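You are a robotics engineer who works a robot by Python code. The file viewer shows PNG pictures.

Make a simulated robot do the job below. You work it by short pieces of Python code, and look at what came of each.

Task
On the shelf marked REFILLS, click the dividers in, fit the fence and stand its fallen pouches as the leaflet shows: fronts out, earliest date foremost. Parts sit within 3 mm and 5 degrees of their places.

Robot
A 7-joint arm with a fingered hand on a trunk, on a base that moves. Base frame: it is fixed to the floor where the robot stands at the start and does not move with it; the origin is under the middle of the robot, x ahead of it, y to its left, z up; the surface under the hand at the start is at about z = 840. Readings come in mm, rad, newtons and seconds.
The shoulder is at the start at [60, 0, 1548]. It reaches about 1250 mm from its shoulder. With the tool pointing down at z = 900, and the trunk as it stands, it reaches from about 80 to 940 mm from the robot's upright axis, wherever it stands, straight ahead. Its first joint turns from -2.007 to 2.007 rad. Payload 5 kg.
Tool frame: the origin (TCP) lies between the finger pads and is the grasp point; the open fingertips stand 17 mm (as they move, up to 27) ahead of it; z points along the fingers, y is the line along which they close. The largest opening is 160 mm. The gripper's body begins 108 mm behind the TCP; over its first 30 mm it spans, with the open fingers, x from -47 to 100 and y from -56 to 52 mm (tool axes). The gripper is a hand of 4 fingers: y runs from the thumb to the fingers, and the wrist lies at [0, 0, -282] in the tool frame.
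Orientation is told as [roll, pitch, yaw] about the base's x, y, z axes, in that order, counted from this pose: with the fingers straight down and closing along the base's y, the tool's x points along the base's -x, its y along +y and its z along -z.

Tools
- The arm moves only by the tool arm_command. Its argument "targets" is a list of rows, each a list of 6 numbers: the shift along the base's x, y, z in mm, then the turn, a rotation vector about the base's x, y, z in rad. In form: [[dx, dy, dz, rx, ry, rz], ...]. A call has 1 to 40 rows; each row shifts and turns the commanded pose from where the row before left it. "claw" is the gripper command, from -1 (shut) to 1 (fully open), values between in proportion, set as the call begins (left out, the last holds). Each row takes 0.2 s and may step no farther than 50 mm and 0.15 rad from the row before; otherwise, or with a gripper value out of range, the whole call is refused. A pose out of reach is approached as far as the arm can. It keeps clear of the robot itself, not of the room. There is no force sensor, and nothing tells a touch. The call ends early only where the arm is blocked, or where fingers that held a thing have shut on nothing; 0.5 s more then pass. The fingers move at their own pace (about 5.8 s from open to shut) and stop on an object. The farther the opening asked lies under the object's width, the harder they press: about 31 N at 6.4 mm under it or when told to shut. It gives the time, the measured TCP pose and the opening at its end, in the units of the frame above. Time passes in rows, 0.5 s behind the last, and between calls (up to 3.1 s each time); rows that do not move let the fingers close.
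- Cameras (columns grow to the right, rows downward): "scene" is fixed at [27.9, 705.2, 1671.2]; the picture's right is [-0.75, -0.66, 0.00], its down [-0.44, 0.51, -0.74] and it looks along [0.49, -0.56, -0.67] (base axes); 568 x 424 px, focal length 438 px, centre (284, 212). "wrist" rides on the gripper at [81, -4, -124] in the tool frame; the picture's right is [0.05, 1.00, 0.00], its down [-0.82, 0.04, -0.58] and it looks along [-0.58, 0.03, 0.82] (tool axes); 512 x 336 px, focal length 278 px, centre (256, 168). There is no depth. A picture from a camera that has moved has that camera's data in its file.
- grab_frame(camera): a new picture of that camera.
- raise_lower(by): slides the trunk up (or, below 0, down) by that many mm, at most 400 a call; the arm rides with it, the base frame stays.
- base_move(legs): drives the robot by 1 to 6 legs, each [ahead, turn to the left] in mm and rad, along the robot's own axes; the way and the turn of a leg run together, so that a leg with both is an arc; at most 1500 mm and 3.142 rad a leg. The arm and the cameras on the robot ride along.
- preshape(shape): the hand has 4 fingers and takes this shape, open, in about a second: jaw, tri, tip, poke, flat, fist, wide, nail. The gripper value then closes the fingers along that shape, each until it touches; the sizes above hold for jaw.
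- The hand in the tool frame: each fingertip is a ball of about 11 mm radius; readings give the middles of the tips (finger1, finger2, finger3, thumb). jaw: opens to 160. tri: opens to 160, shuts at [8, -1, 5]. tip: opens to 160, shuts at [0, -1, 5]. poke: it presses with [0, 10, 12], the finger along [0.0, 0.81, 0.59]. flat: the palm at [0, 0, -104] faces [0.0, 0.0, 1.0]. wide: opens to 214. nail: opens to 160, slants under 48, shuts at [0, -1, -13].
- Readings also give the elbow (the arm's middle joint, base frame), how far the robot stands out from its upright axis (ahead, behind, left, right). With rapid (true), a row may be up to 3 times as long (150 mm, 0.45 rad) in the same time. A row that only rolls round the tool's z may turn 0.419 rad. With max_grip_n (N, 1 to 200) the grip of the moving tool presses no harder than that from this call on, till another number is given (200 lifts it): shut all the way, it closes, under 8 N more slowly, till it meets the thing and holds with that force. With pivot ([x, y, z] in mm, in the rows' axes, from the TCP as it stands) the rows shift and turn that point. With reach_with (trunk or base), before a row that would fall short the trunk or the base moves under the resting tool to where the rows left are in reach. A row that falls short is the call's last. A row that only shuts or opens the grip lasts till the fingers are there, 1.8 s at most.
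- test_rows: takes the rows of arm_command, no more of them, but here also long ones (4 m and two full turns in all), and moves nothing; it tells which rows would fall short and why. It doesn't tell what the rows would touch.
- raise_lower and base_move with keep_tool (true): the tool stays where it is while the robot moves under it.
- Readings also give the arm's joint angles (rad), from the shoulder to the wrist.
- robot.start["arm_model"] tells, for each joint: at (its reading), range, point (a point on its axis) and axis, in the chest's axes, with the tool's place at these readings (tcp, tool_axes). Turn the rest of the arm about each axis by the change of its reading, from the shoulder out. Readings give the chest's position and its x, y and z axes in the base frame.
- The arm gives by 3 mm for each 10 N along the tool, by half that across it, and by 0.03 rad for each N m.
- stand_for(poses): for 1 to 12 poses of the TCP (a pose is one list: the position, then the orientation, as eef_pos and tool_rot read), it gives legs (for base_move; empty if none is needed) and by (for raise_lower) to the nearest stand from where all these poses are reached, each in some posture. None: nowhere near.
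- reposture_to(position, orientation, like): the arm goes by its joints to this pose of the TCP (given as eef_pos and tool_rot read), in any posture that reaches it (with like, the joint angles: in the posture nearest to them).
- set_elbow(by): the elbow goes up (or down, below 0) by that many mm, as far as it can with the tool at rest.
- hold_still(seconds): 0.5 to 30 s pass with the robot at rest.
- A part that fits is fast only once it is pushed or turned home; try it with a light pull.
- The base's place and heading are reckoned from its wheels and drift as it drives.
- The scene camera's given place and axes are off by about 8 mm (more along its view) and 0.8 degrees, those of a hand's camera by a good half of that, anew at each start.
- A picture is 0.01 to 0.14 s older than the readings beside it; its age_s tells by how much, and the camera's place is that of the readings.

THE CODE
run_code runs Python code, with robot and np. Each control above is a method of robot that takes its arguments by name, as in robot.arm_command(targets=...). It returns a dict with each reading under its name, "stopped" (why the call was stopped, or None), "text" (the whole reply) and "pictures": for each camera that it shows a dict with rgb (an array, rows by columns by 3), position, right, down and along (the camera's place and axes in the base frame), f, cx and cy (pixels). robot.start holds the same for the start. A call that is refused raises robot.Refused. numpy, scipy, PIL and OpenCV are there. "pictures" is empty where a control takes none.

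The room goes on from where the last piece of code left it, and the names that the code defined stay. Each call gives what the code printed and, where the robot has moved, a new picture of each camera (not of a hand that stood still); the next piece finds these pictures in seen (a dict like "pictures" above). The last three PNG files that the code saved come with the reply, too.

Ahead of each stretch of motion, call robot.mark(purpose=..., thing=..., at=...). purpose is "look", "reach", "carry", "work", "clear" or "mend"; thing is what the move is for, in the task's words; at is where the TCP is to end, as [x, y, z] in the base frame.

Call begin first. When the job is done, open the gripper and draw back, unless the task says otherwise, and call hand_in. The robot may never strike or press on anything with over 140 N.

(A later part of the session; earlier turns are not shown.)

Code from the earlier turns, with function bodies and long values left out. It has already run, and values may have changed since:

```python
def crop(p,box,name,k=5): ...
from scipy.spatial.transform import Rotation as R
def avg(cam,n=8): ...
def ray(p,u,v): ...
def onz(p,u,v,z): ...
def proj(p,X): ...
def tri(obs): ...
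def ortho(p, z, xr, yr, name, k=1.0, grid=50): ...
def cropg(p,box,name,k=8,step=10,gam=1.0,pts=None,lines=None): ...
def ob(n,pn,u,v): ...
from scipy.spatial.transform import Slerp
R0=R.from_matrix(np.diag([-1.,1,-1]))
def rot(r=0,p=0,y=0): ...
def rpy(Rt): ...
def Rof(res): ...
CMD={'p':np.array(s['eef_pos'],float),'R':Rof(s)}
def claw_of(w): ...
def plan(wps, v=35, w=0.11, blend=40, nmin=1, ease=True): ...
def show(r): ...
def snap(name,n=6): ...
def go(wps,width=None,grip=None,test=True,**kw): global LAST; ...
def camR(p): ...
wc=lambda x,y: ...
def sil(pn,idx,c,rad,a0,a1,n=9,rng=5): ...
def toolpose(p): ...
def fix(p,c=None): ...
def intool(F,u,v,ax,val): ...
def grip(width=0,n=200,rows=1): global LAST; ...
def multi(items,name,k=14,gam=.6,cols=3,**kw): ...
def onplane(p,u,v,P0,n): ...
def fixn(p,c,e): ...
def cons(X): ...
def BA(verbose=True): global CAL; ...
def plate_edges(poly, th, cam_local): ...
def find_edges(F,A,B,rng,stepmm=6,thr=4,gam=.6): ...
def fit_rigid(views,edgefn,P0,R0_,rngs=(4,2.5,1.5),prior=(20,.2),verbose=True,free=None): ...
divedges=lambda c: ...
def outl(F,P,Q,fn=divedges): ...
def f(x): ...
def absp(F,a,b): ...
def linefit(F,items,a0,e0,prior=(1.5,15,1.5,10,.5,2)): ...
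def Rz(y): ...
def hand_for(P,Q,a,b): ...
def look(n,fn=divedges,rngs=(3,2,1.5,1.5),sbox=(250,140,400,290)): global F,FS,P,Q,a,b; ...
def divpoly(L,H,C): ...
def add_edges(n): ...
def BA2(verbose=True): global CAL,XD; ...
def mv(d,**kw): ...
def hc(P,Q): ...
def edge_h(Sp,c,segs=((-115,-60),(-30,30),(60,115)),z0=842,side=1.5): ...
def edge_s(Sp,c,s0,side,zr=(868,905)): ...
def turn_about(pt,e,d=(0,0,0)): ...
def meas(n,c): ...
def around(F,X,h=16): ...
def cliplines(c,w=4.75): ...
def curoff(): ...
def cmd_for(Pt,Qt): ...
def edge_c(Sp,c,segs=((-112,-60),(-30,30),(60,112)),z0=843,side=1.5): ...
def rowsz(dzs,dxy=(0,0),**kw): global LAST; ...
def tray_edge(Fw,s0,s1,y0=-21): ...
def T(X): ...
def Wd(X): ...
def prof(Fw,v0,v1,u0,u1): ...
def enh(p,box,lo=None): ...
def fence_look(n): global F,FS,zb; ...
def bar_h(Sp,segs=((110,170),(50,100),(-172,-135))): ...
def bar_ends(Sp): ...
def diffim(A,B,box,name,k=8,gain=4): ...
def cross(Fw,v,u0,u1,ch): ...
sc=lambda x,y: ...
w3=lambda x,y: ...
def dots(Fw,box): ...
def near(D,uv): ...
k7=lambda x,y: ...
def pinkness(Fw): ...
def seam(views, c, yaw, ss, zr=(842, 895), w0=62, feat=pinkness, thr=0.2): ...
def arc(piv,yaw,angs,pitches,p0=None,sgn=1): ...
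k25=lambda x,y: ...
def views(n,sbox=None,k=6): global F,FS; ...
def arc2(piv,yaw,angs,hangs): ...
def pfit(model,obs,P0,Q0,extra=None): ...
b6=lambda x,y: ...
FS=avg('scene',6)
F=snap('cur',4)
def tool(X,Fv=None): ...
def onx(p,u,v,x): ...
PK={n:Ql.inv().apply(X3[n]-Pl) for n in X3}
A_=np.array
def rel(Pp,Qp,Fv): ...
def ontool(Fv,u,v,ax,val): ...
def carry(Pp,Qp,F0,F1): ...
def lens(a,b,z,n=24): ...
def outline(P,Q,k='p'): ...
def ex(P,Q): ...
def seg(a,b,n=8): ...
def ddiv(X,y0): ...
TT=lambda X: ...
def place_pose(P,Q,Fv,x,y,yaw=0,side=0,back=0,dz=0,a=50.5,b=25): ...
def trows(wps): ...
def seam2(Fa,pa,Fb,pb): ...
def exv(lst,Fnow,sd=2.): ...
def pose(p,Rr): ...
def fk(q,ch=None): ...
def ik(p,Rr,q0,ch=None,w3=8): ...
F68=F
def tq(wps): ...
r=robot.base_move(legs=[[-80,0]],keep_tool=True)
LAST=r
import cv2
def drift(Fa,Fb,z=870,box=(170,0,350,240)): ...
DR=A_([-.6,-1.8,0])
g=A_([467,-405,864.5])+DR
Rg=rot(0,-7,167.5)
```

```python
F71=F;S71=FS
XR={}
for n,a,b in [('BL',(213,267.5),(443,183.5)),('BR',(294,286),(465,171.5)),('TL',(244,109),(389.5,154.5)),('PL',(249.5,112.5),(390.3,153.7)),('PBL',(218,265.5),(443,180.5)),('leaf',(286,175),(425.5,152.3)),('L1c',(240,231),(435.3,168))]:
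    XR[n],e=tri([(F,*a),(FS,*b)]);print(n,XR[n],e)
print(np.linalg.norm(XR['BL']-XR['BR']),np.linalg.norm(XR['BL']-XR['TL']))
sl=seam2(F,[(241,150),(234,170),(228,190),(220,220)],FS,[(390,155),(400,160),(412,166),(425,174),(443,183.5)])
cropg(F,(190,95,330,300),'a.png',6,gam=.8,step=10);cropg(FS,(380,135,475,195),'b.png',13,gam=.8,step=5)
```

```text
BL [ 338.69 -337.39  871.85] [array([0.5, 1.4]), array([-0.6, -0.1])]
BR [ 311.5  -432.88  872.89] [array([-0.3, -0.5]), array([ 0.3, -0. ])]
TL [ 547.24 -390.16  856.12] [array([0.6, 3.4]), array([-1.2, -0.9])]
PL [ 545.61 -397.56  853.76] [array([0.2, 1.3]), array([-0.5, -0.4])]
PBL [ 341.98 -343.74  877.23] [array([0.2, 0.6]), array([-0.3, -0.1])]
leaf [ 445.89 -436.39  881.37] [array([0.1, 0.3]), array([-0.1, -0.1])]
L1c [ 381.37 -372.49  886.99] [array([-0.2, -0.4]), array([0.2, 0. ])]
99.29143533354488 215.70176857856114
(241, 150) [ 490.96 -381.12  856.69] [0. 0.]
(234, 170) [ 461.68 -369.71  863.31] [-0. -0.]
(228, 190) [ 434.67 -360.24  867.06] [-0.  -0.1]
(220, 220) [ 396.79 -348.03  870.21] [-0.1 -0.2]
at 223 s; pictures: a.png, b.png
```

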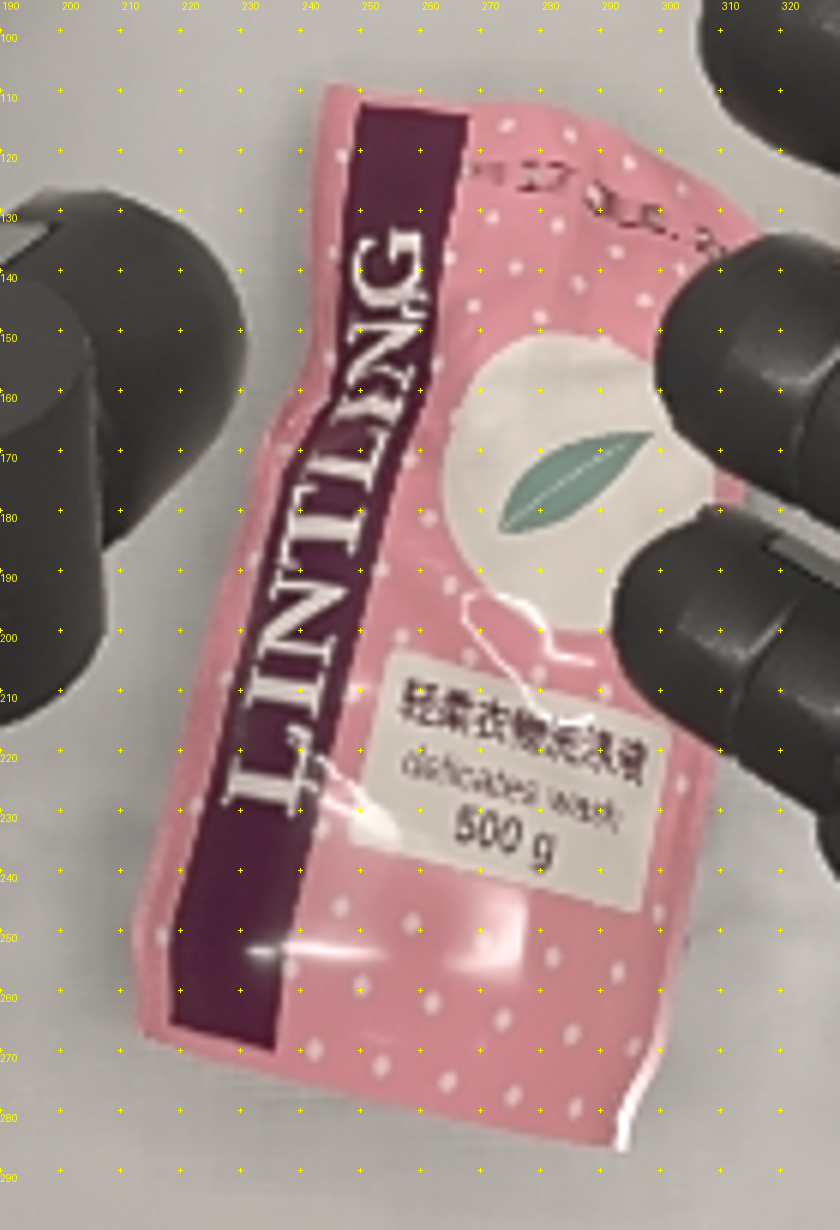

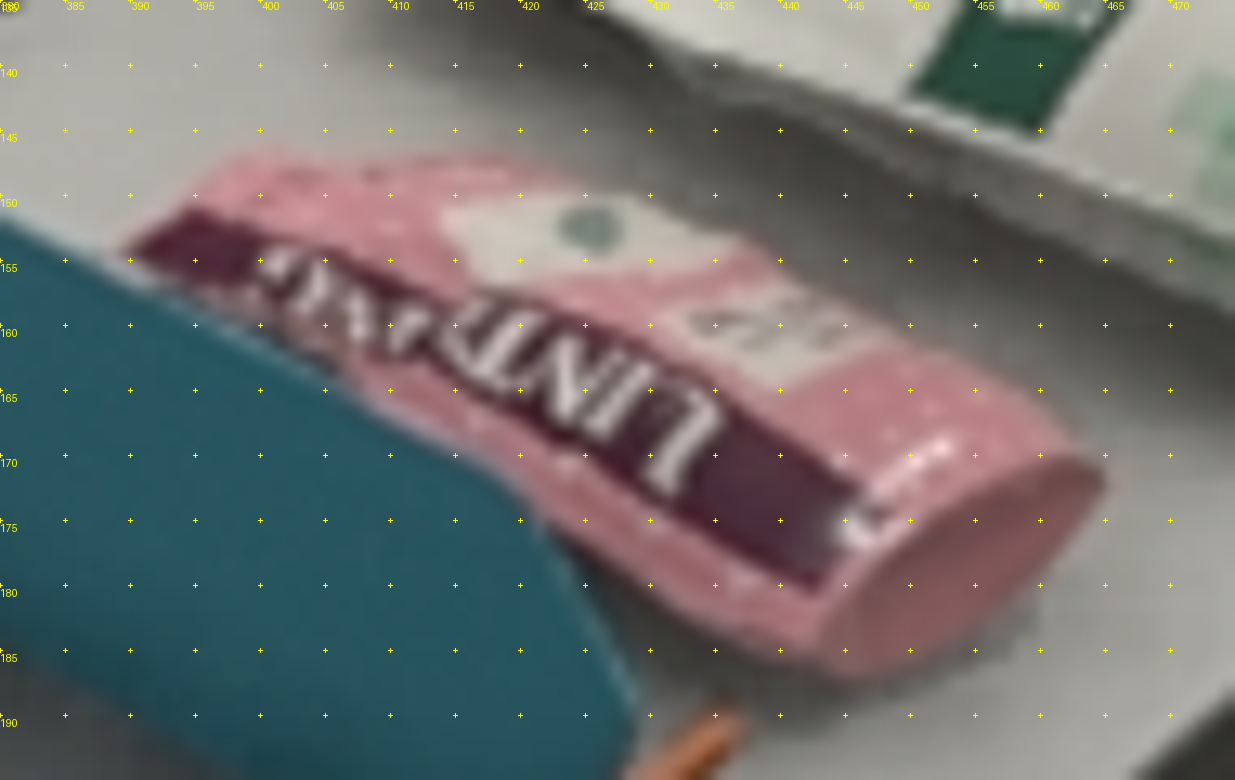

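```python
print('W05 BL',*tri([(F68,369,253),(S71,483.5,158.5)]))
s5=seam2(F68,[(478,35),(455,75),(427,123),(405,165),(385,205)],S71,[(407.5,128),(420,131.5),(432,137.5),(450,143.5),(465,150),(483.5,158.5)])
g=A_([462,-428,865.]);Rg=rot(0,-7,163)
print(g+Rg.apply([[30,78+11,6],[30,95,-16],[0,95,-16],[-30,95,-16],[0,67,6],[0,-70,4]]))
```

```text
W05 BL [ 291.91 -517.96  885.99] [array([-2.1, -2.3]), array([ 0.7, -0.9])]
(478, 35) [ 521.87 -537.38  879.66] [0.1 0.1]
(455, 75) [ 498.97 -533.62  880.62] [-0. -0.]
(427, 123) [ 463.11 -529.03  880.48] [0.1 0.1]
(405, 165) [ 428.74 -521.01  887.13] [-0. -0.]
(385, 205) [ 382.66 -515.41  890.56] [-0. -0.]
[[ 463.75 -521.6   855.39]
 [ 464.56 -528.12  877.22]
 [ 436.09 -519.42  880.88]
 [ 407.61 -510.71  884.54]
 [ 441.71 -491.86  859.04]
 [ 482.   -360.92  861.03]]
at 223 s; pictures: none, as the robot has not moved
```

```python
g=A_([461,-420,864.5]);Rg=rot(0,-7,163)
robot.mark(purpose="mend",thing="pink pouch 17 JUL 28",at=[float(x) for x in g])
go([(g+[-5,0,95],rot(0,0,164)),(g+[0,0,55],Rg)],width=150,v=18,w=.055)
Fa=fix(snap('W72a',1));print(LAST['gripper_width'])
assert LAST['gripper_width']>140
go([(g,Rg)],v=16)
grip(0,25,rows=3)
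Fb=fix(snap('W72b',1))
robot.mark(purpose="carry",thing="pink pouch 17 JUL 28",at=[float(x) for x in Wd([-40,88,990])])
go([((452,-420,915),rot(0,3,164)),((425,-412,975),rot(0,28,168))],v=16,w=.09)
print(LAST['fingertips'])
views('72');cropg(Fb,(0,0,512,336),'c.png',2,step=20,gam=.7)
```

```text
t 227.3 pos [460.3, -420.5, 917.5] rpy [ -0.23  -7.22 163.12] w 152.1 stop None
   cmd [ 461.  -420.   919.5] [  0.  -7. 163.] q [0.653, 1.487, -0.066, 1.374, 0.063, 0.401, 1.148] elbow [375.2, -307.3, 1625.5] chest [-82.2, -1.2, 1627.7]
152.1
t 228.7 pos [460.4, -418.8, 861.0] rpy [ -0.11  -7.22 163.12] w 152.1 stop None
   cmd [ 461.  -420.   864.5] [  0.  -7. 163.] q [0.649, 1.604, -0.072, 1.25, 0.073, 0.407, 1.148] elbow [373.8, -300.9, 1568.6] chest [-82.0, -1.1, 1627.7]
t 234.6 pos [460.9, -421.0, 862.1] rpy [  0.23  -6.93 163.18] w 69.7 stop None
   cmd [ 461.  -420.   864.5] [  0.  -7. 163.] q [0.648, 1.6, -0.073, 1.257, 0.073, 0.398, 1.15] elbow [373.3, -300.8, 1572.9] chest [-82.2, -1.3, 1627.7]
[[29.9, 40.9, 5.9], [0.0, 24.4, 7.0], [-30.5, 38.0, 5.8], [-0.1, -60.8, 3.8]]
t 237.1 pos [425.4, -413.5, 974.8] rpy [  0.    27.9  168.28] w 43.5 stop None
   cmd [ 425. -412.  975.] [  0.  28. 168.] q [1.159, 1.401, 0.276, 1.866, -0.284, -0.429, 0.902] elbow [191.1, -449.7, 1667.8] chest [-79.5, -0.8, 1625.4]
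[[29.6, 7.3, 7.7], [0.0, 5.2, 6.9], [-30.1, 12.7, 6.1], [-0.4, -59.6, 4.4]]
tcp [ 425.23 -413.82  973.25] [ -33.78 -332.26  973.25] sd 9.047062698911363
at 238 s; pictures: scene, wrist, b.png, a.png, c.png
```

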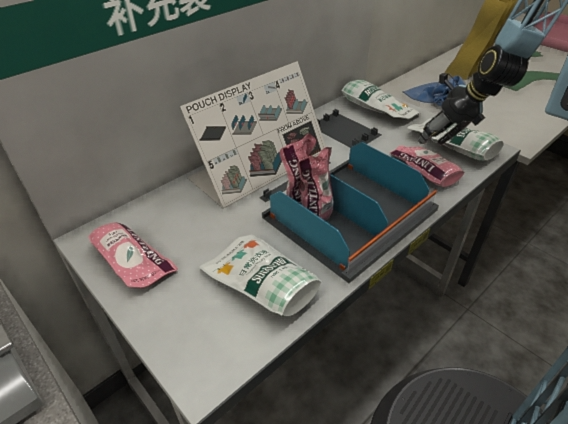

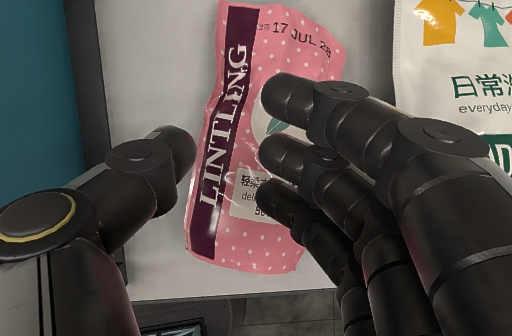

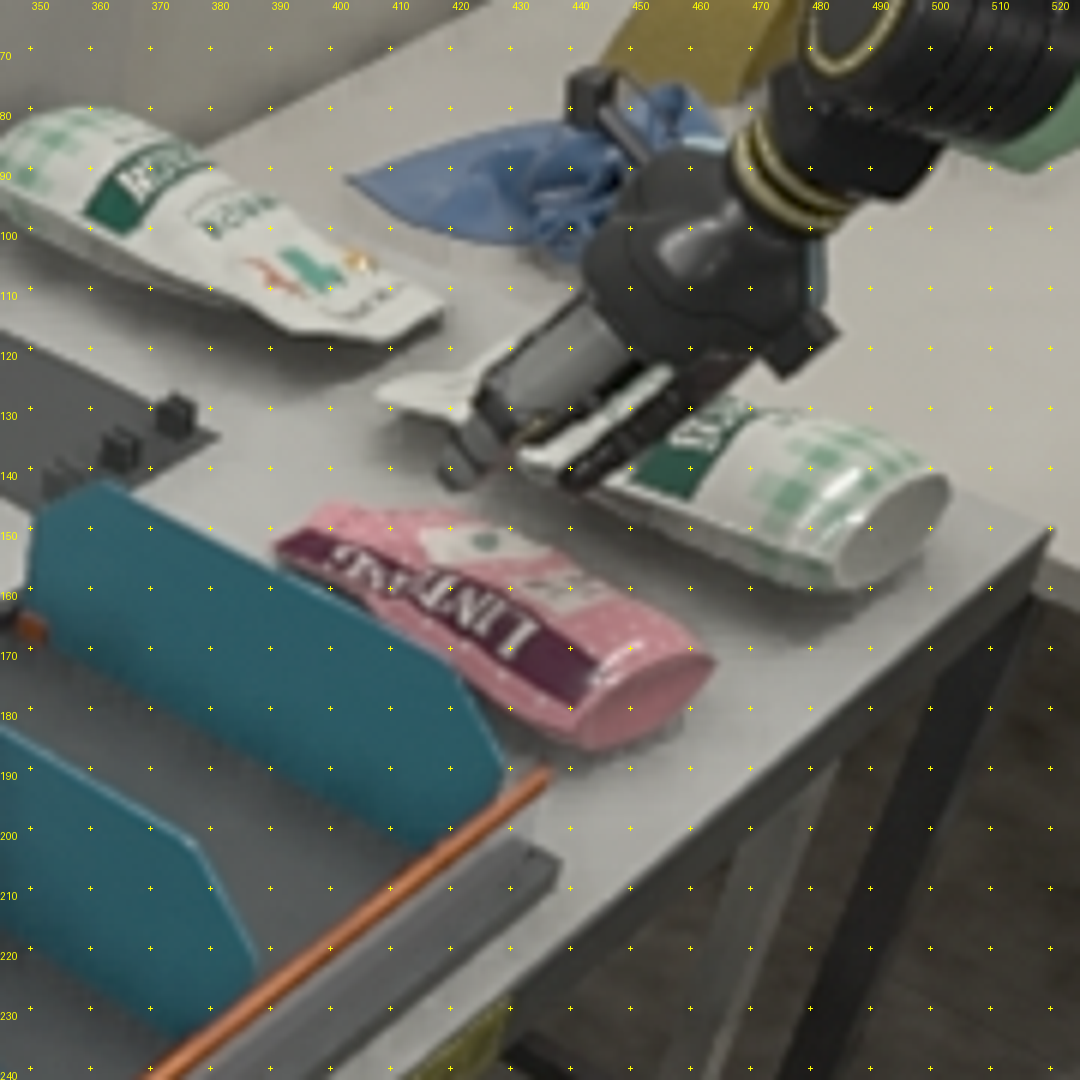

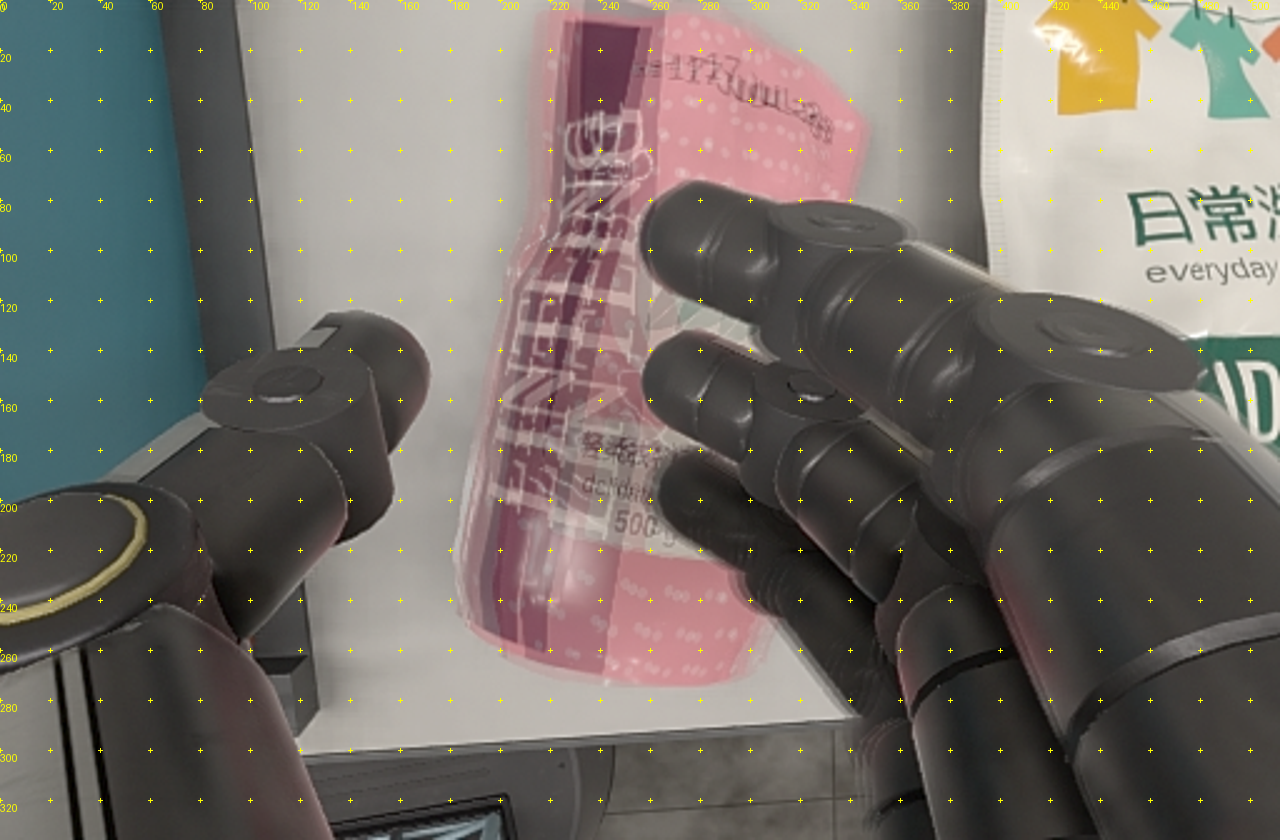

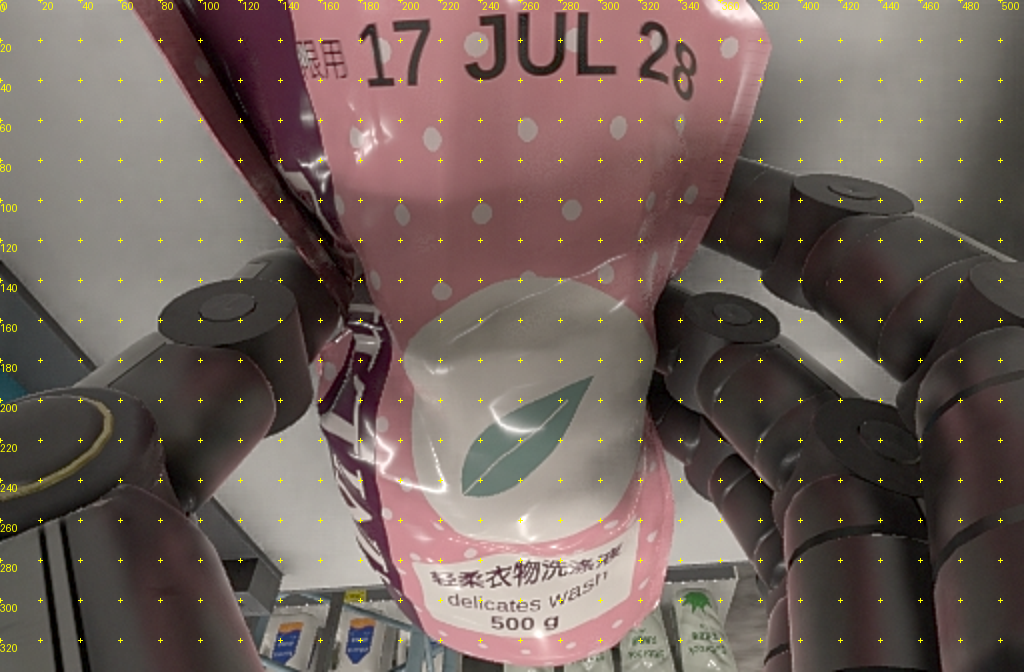

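```python
for i in range(6): robot.grab_frame(camera='wrist')
views('73');print(F['tips'])
cropg(FS,(380,135,475,195),'b.png',13,gam=.8,step=5)
```

```text
tcp [ 425.11 -413.79  973.15] [ -33.9  -332.24  973.15] sd 3.4445428431347254
[[ 29.6   7.3   7.7]
 [  0.    5.2   6.9]
 [-30.1  12.7   6.1]
 [ -0.4 -59.6   4.4]]
at 240 s; pictures: a.png, b.png
```

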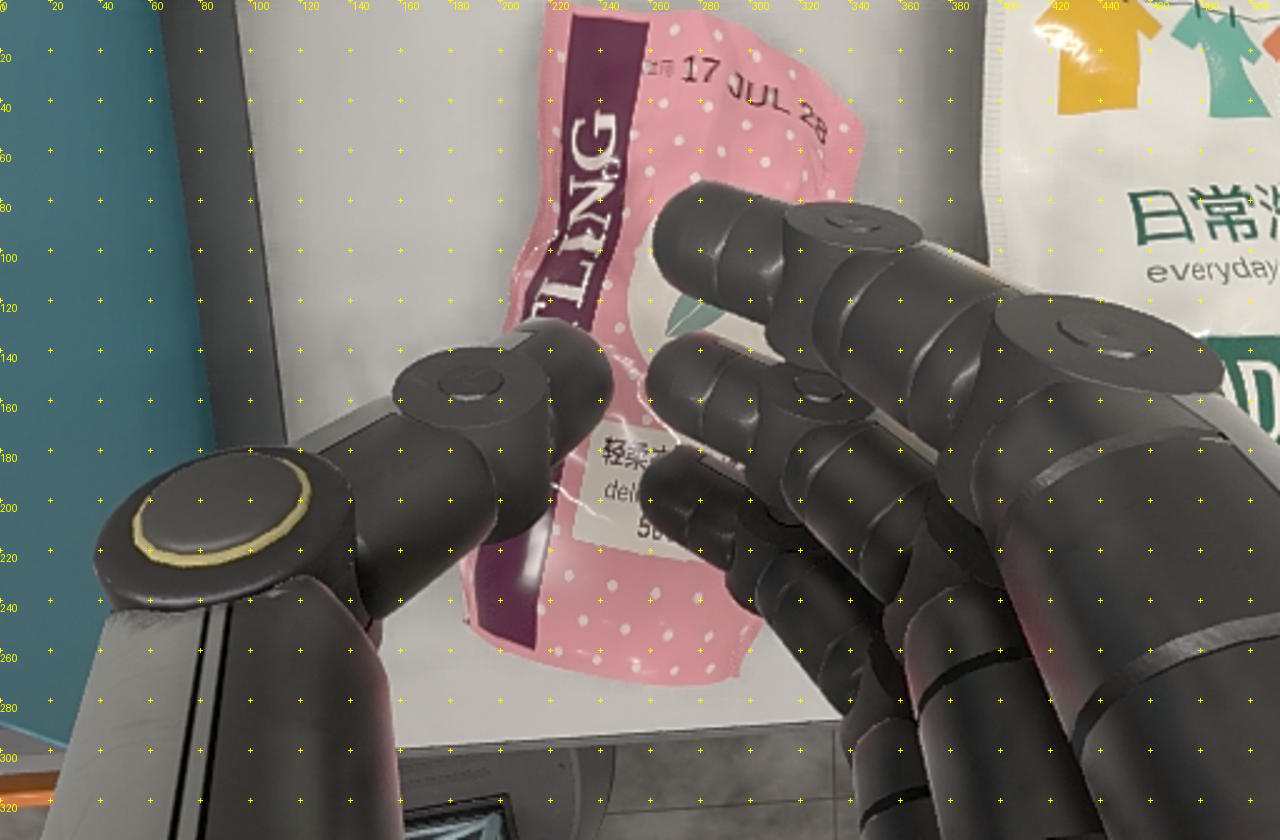

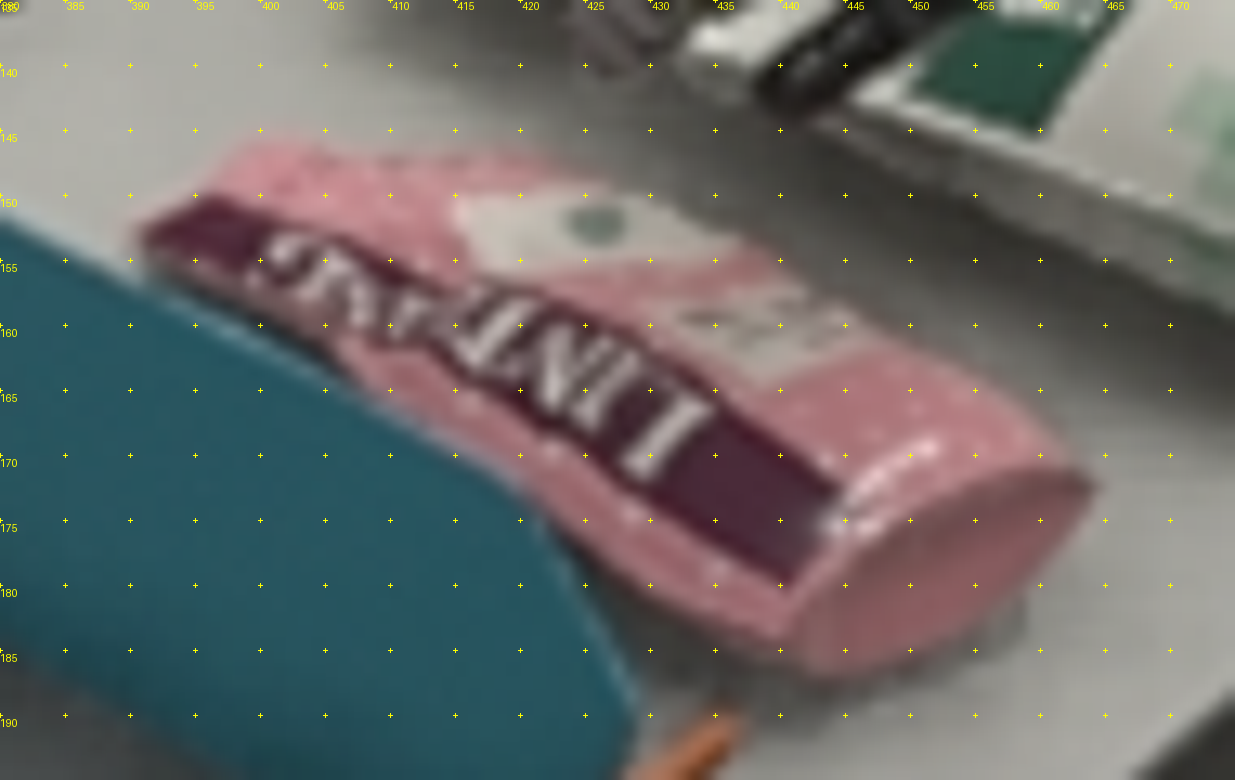

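```python
for n,a,b in [('BL',(187,249),(440.5,183.5)),('BR',(295,271),(464.5,172.5)),('TL',(219,2),(390.3,154)),('CL',(346,51),(420,147)),('PR',(260,9.5),(396.5,150)),('top',(279,4),(400,146))]:
    XR[n],e=tri([(F,*a),(FS,*b)]);print(n,XR[n],e)
sl=seam2(F,[(216,50),(215,85),(205,108),(200,135)],FS,[(390,155.5),(398,158),(405,161.5),(412,166),(425,174.5),(440.5,183.5)])
print(onz(F,342,78,856),onz(F,393,75,880),onz(F,396,110,882))
```

```text
BL [ 344.71 -335.97  869.24] [array([0.8, 1.2]), array([-0.5, -0. ])]
BR [ 310.61 -428.    872.76] [array([-0.7, -0.9]), array([ 0.3, -0.1])]
TL [ 550.28 -401.65  850.7 ] [array([1.8, 6.5]), array([-1.2, -1. ])]
CL [ 497.46 -511.11  841.16] [array([0.9, 2.4]), array([-0.7, -0.2])]
PR [ 543.58 -435.94  848.52] [array([0.5, 1.8]), array([-0.4, -0.3])]
top [ 541.61 -451.87  857.13] [array([0.5, 2.4]), array([-0.5, -0.3])]
(216, 50) [ 515.87 -391.33  853.49] [-0.  -0.1]
(215, 85) [ 485.84 -385.3   856.56] [-0. -0.]
(205, 108) [ 466.9  -373.68  862.38] [0. 0.]
(200, 135) [ 444.53 -365.37  864.43] [0. 0.]
[ 473.96 -498.38  856.  ] [ 466.43 -531.51  880.  ] [ 438.09 -530.07  882.  ]
at 240 s; pictures: none, as the robot has not moved
```

```python
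def squeeze(n=25,goal=24,maxrows=9):
    hist=[]
    for i in range(maxrows):
        r=robot.arm_command(targets=[[0]*6]*(2 if i==0 else 1),claw=-1,max_grip_n=n);globals()['LAST']=r
        tp=A_(r['fingertips']);hist.append(r['gripper_width']);print(r['time_s'],r['gripper_width'],tp[:,1])
        if r['gripper_width']<goal: break
    return hist[-1]
g=A_([460,-428.5,864.5]);Rg=rot(0,-7,160)
robot.mark(purpose="mend",thing="pink pouch 17 JUL 28",at=[float(x) for x in g])
go([(g+[0,0,62],Rg)],width=140,v=18,w=.03)
if LAST['gripper_width']<135: grip(140,25,1)
go([(g,Rg)],v=16)
squeeze()
views('74')
```

```text
t 244.9 pos [458.3, -431.0, 924.6] rpy [  0.06  -7.16 159.8 ] w 140.2 stop None
   cmd [ 460.  -428.5  926.5] [  0.  -7. 160.] q [0.658, 1.477, -0.079, 1.372, 0.094, 0.415, 1.168] elbow [371.1, -305.7, 1630.2] chest [-79.4, -0.9, 1625.4]
t 246.5 pos [459.4, -429.8, 862.8] rpy [  0.06  -7.16 159.8 ] w 140.1 stop None
   cmd [ 460.  -428.5  864.5] [  0.  -7. 160.] q [0.656, 1.602, -0.082, 1.239, 0.106, 0.422, 1.168] elbow [371.9, -305.9, 1567.9] chest [-79.7, -1.0, 1625.5]
252.3 70.8 [ 42.9  26.6  37.1 -62.2]
253.1 68.0 [ 38.2  24.5  37.1 -62.2]
253.9 67.6 [ 32.3  23.3  38.5 -62.2]
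254.6 66.4 [ 31.8  23.3  39.  -62.2]
255.4 64.7 [ 26.6  23.3  40.  -62.2]
256.2 63.2 [ 20.9  23.3  40.  -62.2]
256.9 61.1 [ 15.8  23.3  40.  -62.2]
257.8 59.0 [  9.6  23.3  40.  -62.2]
258.6 37.9 [ -3.2  10.7  28.9 -42.7]
tcp [ 459.51 -429.26  860.25] [   1.99 -343.82  860.25] sd 8.723538292552071
at 259 s; pictures: scene, wrist, b.png, a.png
```

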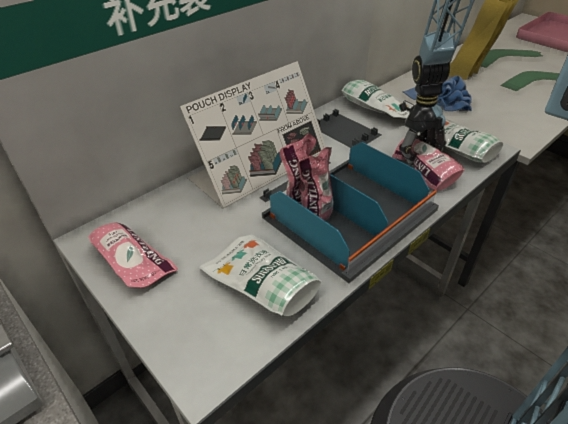

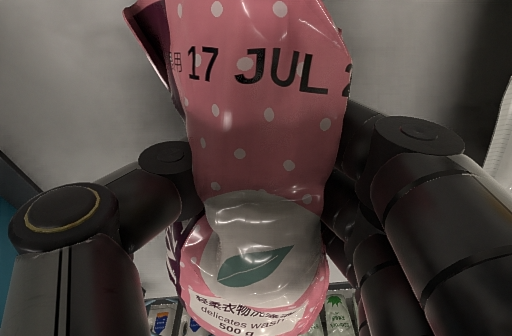

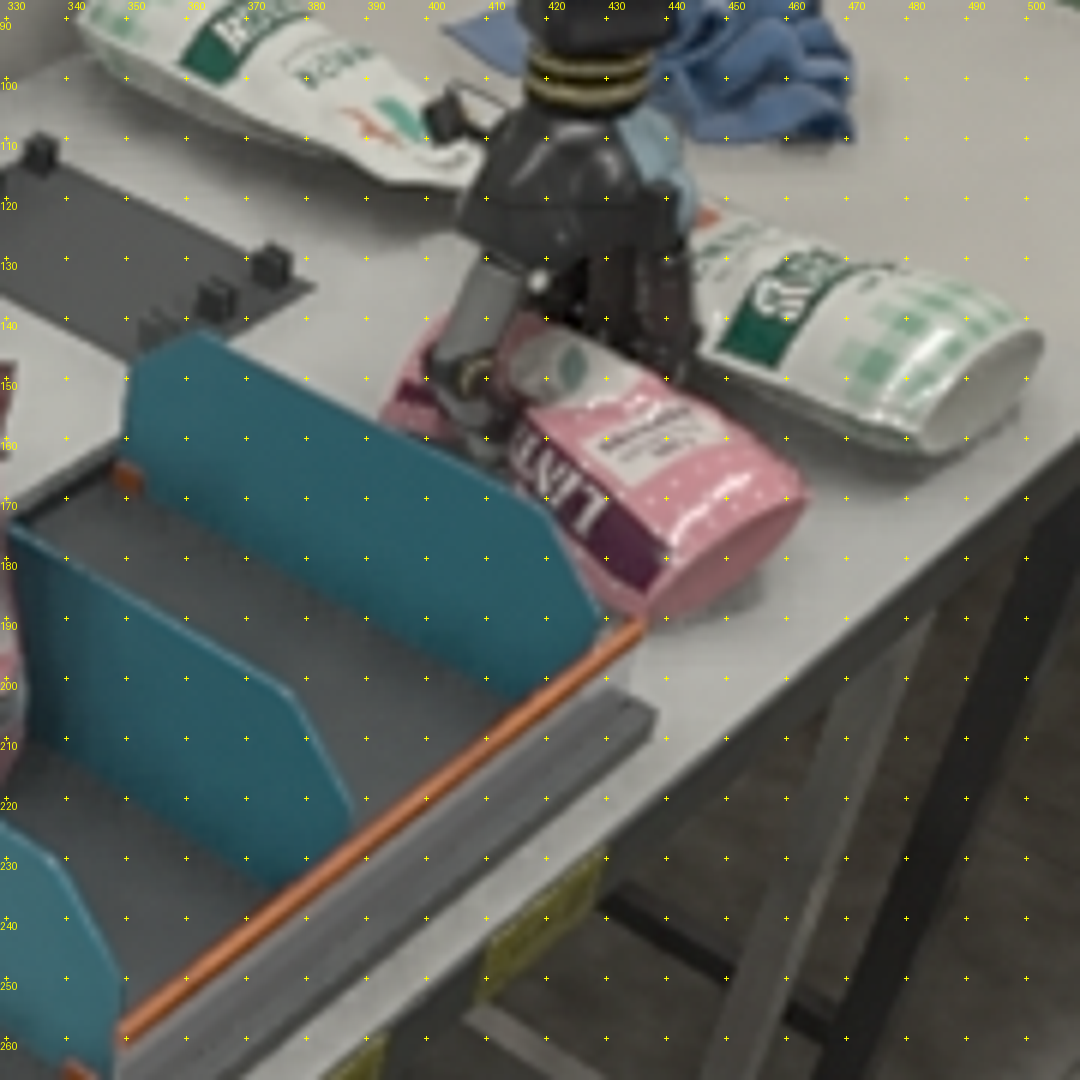

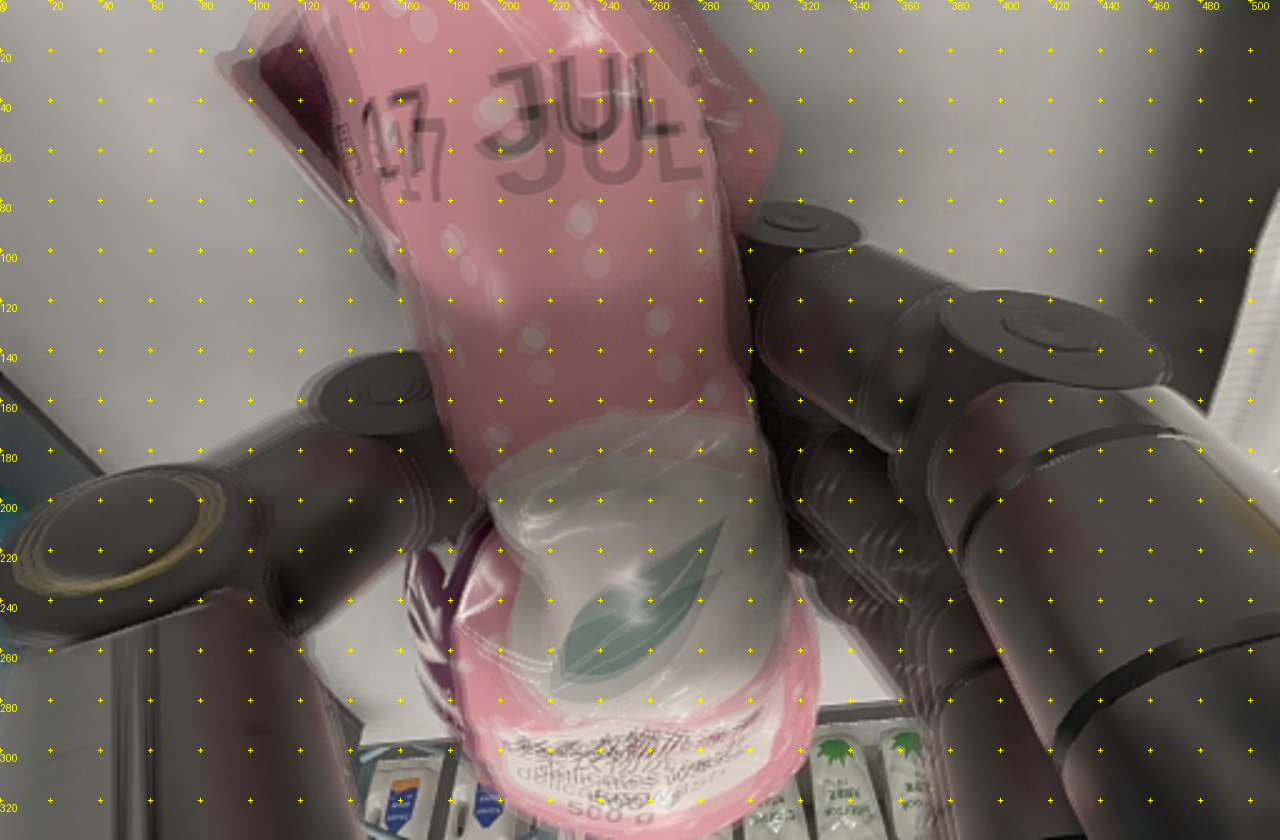

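```python
w=squeeze(maxrows=5)
Fb=fix(snap('W75b',1))
if w<24:
    robot.mark(purpose="carry",thing="pink pouch 17 JUL 28",at=[float(x) for x in Wd([-40,88,990])])
    go([((452,-428,915),rot(0,3,161)),((425,-418,975),rot(0,30,166))],v=18,w=.1)
    print(LAST['fingertips'])
views('75');cropg(Fb,(0,0,512,336),'c.png',2,step=20,gam=.7)
```

```text
260.3 18.7 [ -5.1   0.1  13.7 -29.9]
t 263.5 pos [424.7, -418.9, 972.6] rpy [  0.34  29.85 166.04] w 16.0 stop None
   cmd [ 425. -418.  975.] [  0.  30. 166.] q [1.192, 1.421, 0.297, 1.869, -0.264, -0.478, 0.878] elbow [176.3, -457.5, 1660.1] chest [-80.7, -2.1, 1626.3]
[[30.8, -8.6, 1.0], [0.6, -1.9, 3.5], [-30.0, 13.0, 4.4], [0.4, -26.2, 0.8]]
tcp [ 424.79 -419.77  971.71] [ -33.56 -338.21  971.71] sd 2.789751000527622
at 265 s; pictures: scene, wrist, b.png, a.png, c.png
```

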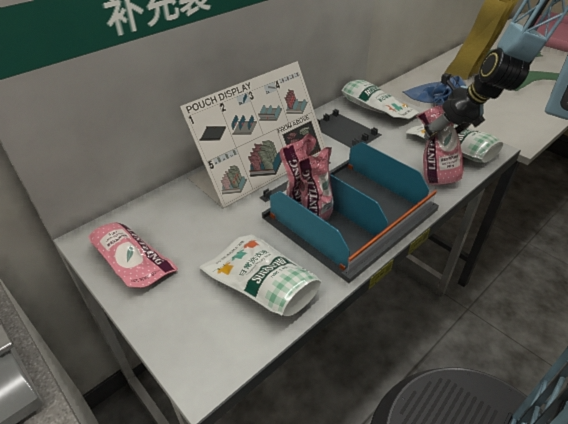

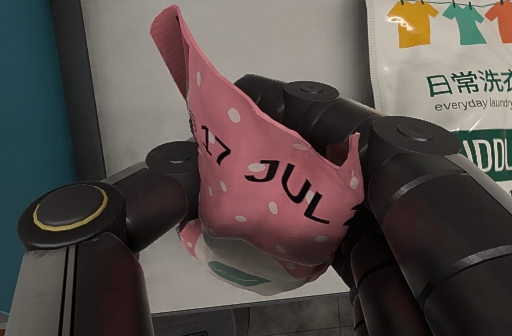

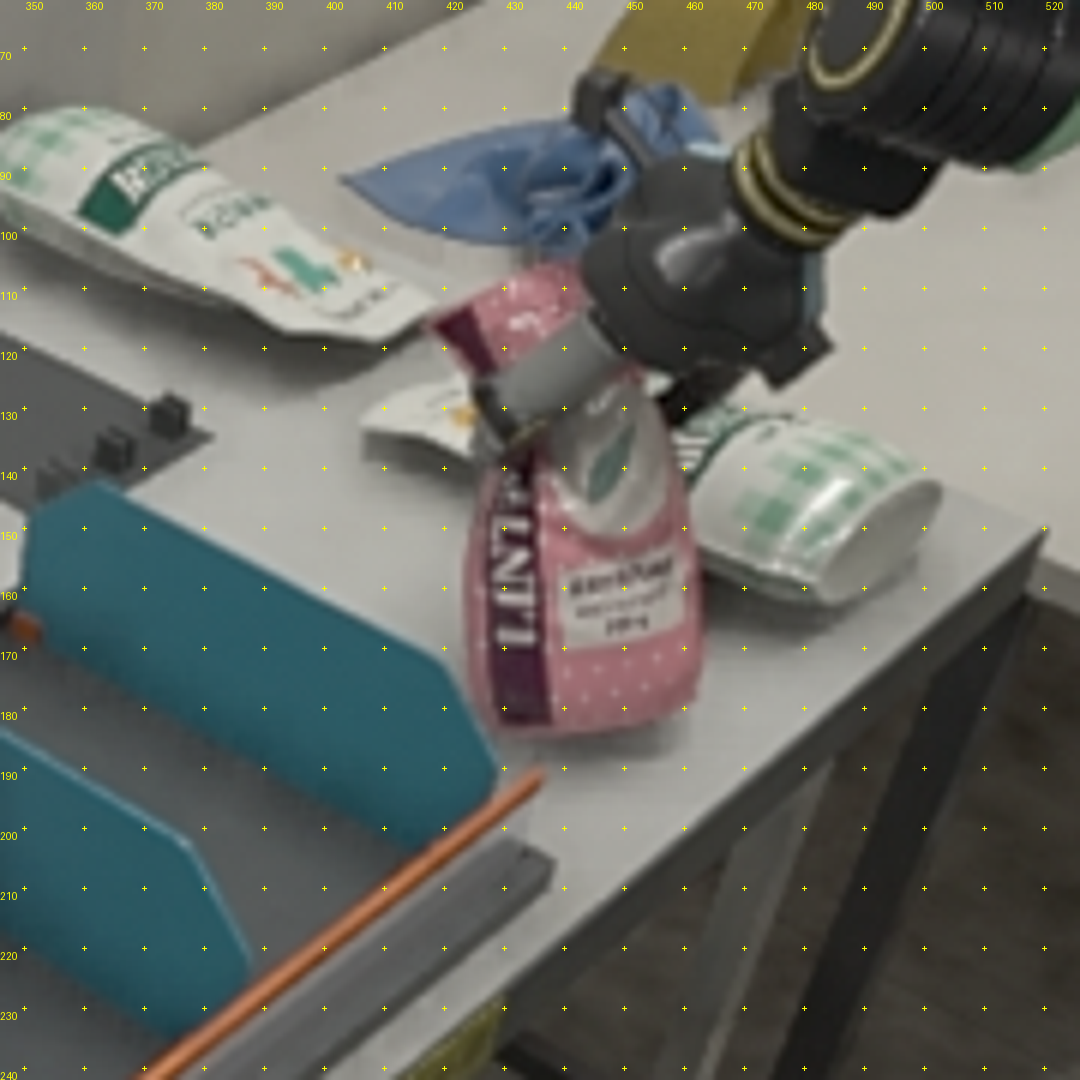

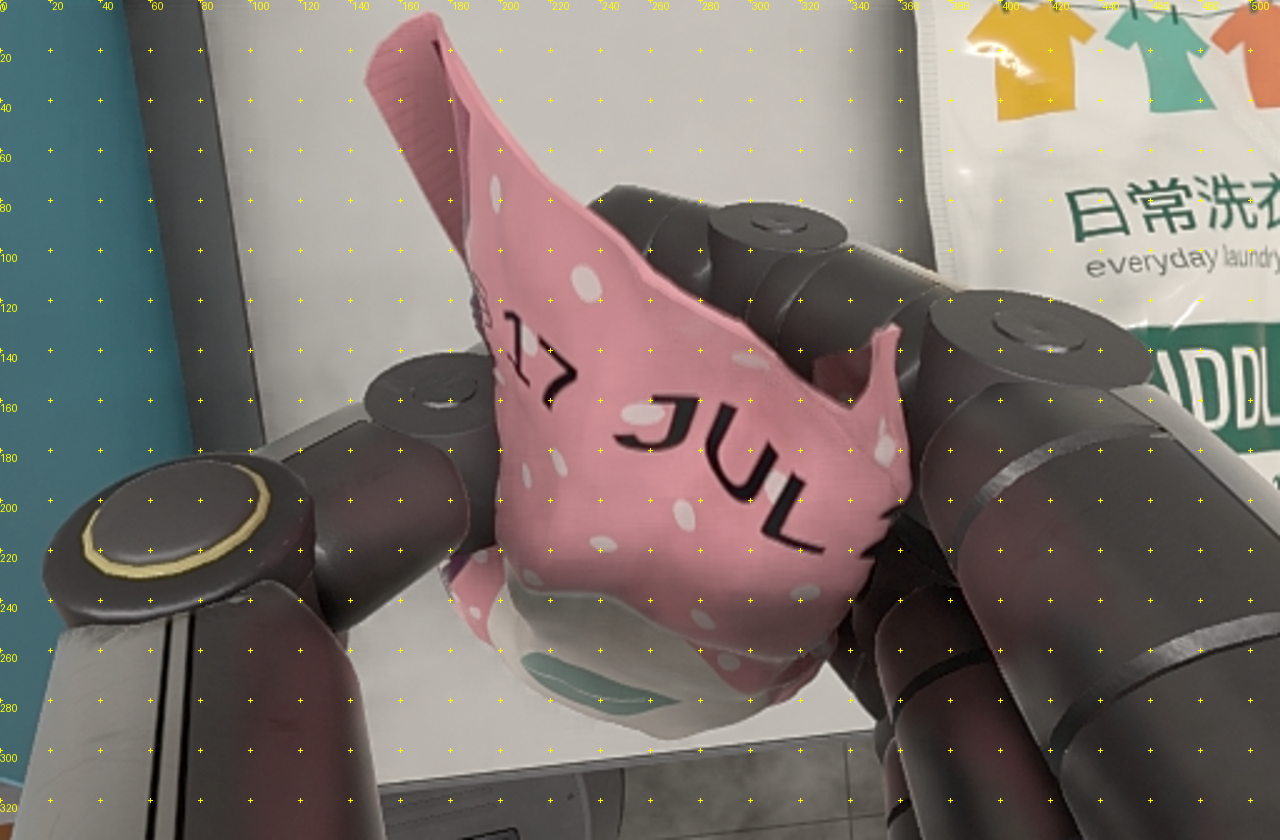

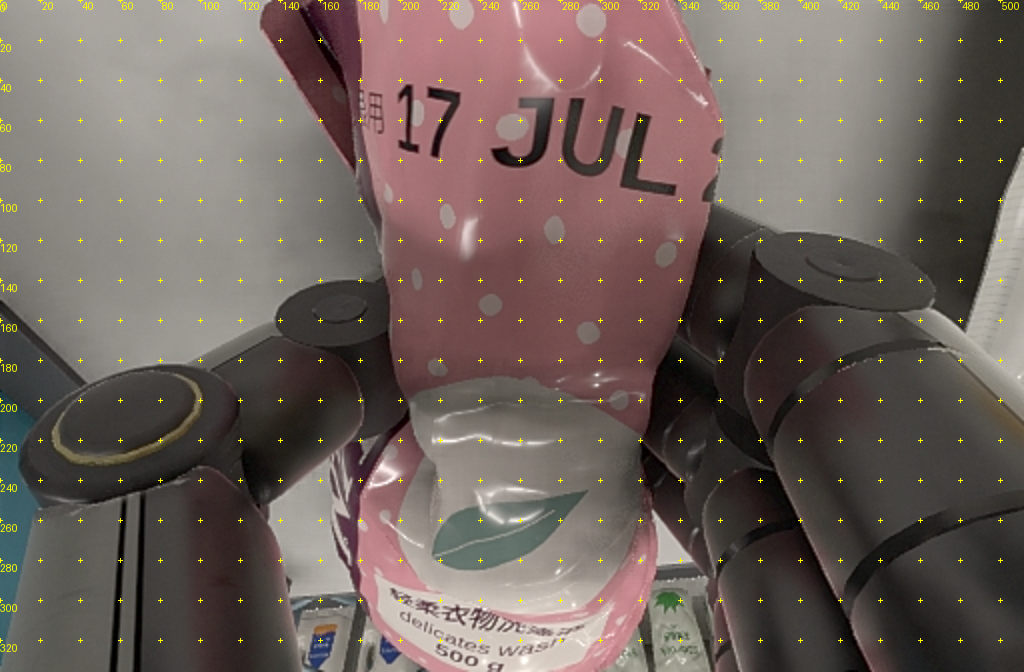

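```python
obs=[(FS,n,A_(uv),s) for n,uv,s in [('BL',(427,183.5),2),('PBL',(429.5,182.7),1.5),('PBR',(438,183),1.5),('BR',(461.5,178),2),('LabBL',(440,170),2),('LabTL',(440.5,157),3),('LabTR',(458.5,153),3),('LabBR',(460,165.5),2),('L1c',(435.5,170),2),('L1t',(428.5,170),2),('leafb',(444.5,146),6)]]+[(F,'leafb',A_((209,263)),6)]
P5,Q5=pfit(PK,obs,A_([360,-390,850.]),R.from_euler('ZYZ',[-15,25,-15],degrees=True),lambda P,Q:[((P+Q.apply(lens(50,25,0)))[:,2].min()-840)/2])
off5,Rf5=rel(P5,Q5,F);F75=F;S75=FS
p,Rr,Pf,Qf=place_pose(P5,Q5,F,-50,86,0,0,0,dz=122)
e=(Rr*R0.inv()).as_euler('xyz',degrees=True);print(T(p),e)
Rm=Slerp([0,1],R.concatenate([CMD['R'],Rr]))(.7)
way=[((400,-405,1060),Rm),(Wd([-72,-270,p[2]+12]),Rr),(Wd([-75,0,p[2]+12]),Rr),(p+[0,0,3],Rr)]
t_=tq(way+[(p+[15,0,-125],None)]);print(t_)
if t_=='ok' and 40<e[1]<80:
    go(way,v=32,w=.1)
    print(LAST['fingertips'])
    views('76');P3,Q3=carry(P5,Q5,F75,F)
    cropg(FS,tuple(proj(FS,F['tcp']).round().astype(int)[[0,1,0,1]]+[-40,-30,50,80]),'b.png',10,gam=.75,step=5,lines=outline(P3,Q3))
```

```text
pouch [ 346.45 -372.38  855.19] T [-116.64 -299.75  855.19] up [ 0.4  -0.19  0.89] left [ 0.75  0.63 -0.2 ] ZYZ [-25.8   26.59 -26.46] res [-0.6  0.5  1.  -0.1  0.2 -3.8 -0.1  0.6 -0.4 -1.3 -2.4  0.9  0.8  1.9 -1.1  1.2  0.4  1.6  1.8  1.5 -0.9  0.1  0.2 -1.1  1.1]
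foot in tool [-133.76  -27.33   57.63] up in tool [ 0.82  0.09 -0.56] tcp in pouch [ 30.1    5.41 145.  ]
final rpy [   9.6    55.49 -141.63]
[ -19.9    91.41 1110.5 ] [   9.6    55.49 -141.63]
ok
t 270.4 pos [486.9, 2.2, 1112.6] rpy [   9.28   55.41 -141.69] w 15.5 stop None
   cmd [ 485.74    5.73 1113.5 ] [   9.6    55.49 -141.63] q [1.028, 1.534, 0.504, 2.286, -0.634, -0.869, 0.424] elbow [256.5, -417.8, 1608.6] chest [-80.8, -0.4, 1628.3]
[[30.3, -9.5, 1.6], [-0.1, -0.5, 4.6], [-30.1, 10.0, 3.6], [-0.1, -25.2, 1.1]]
tcp [ 487.35    4.68 1110.94] [ -18.18   90.54 1110.94] sd 3.7383751467378525
at 271 s; pictures: scene, wrist, a.png, b.png
```

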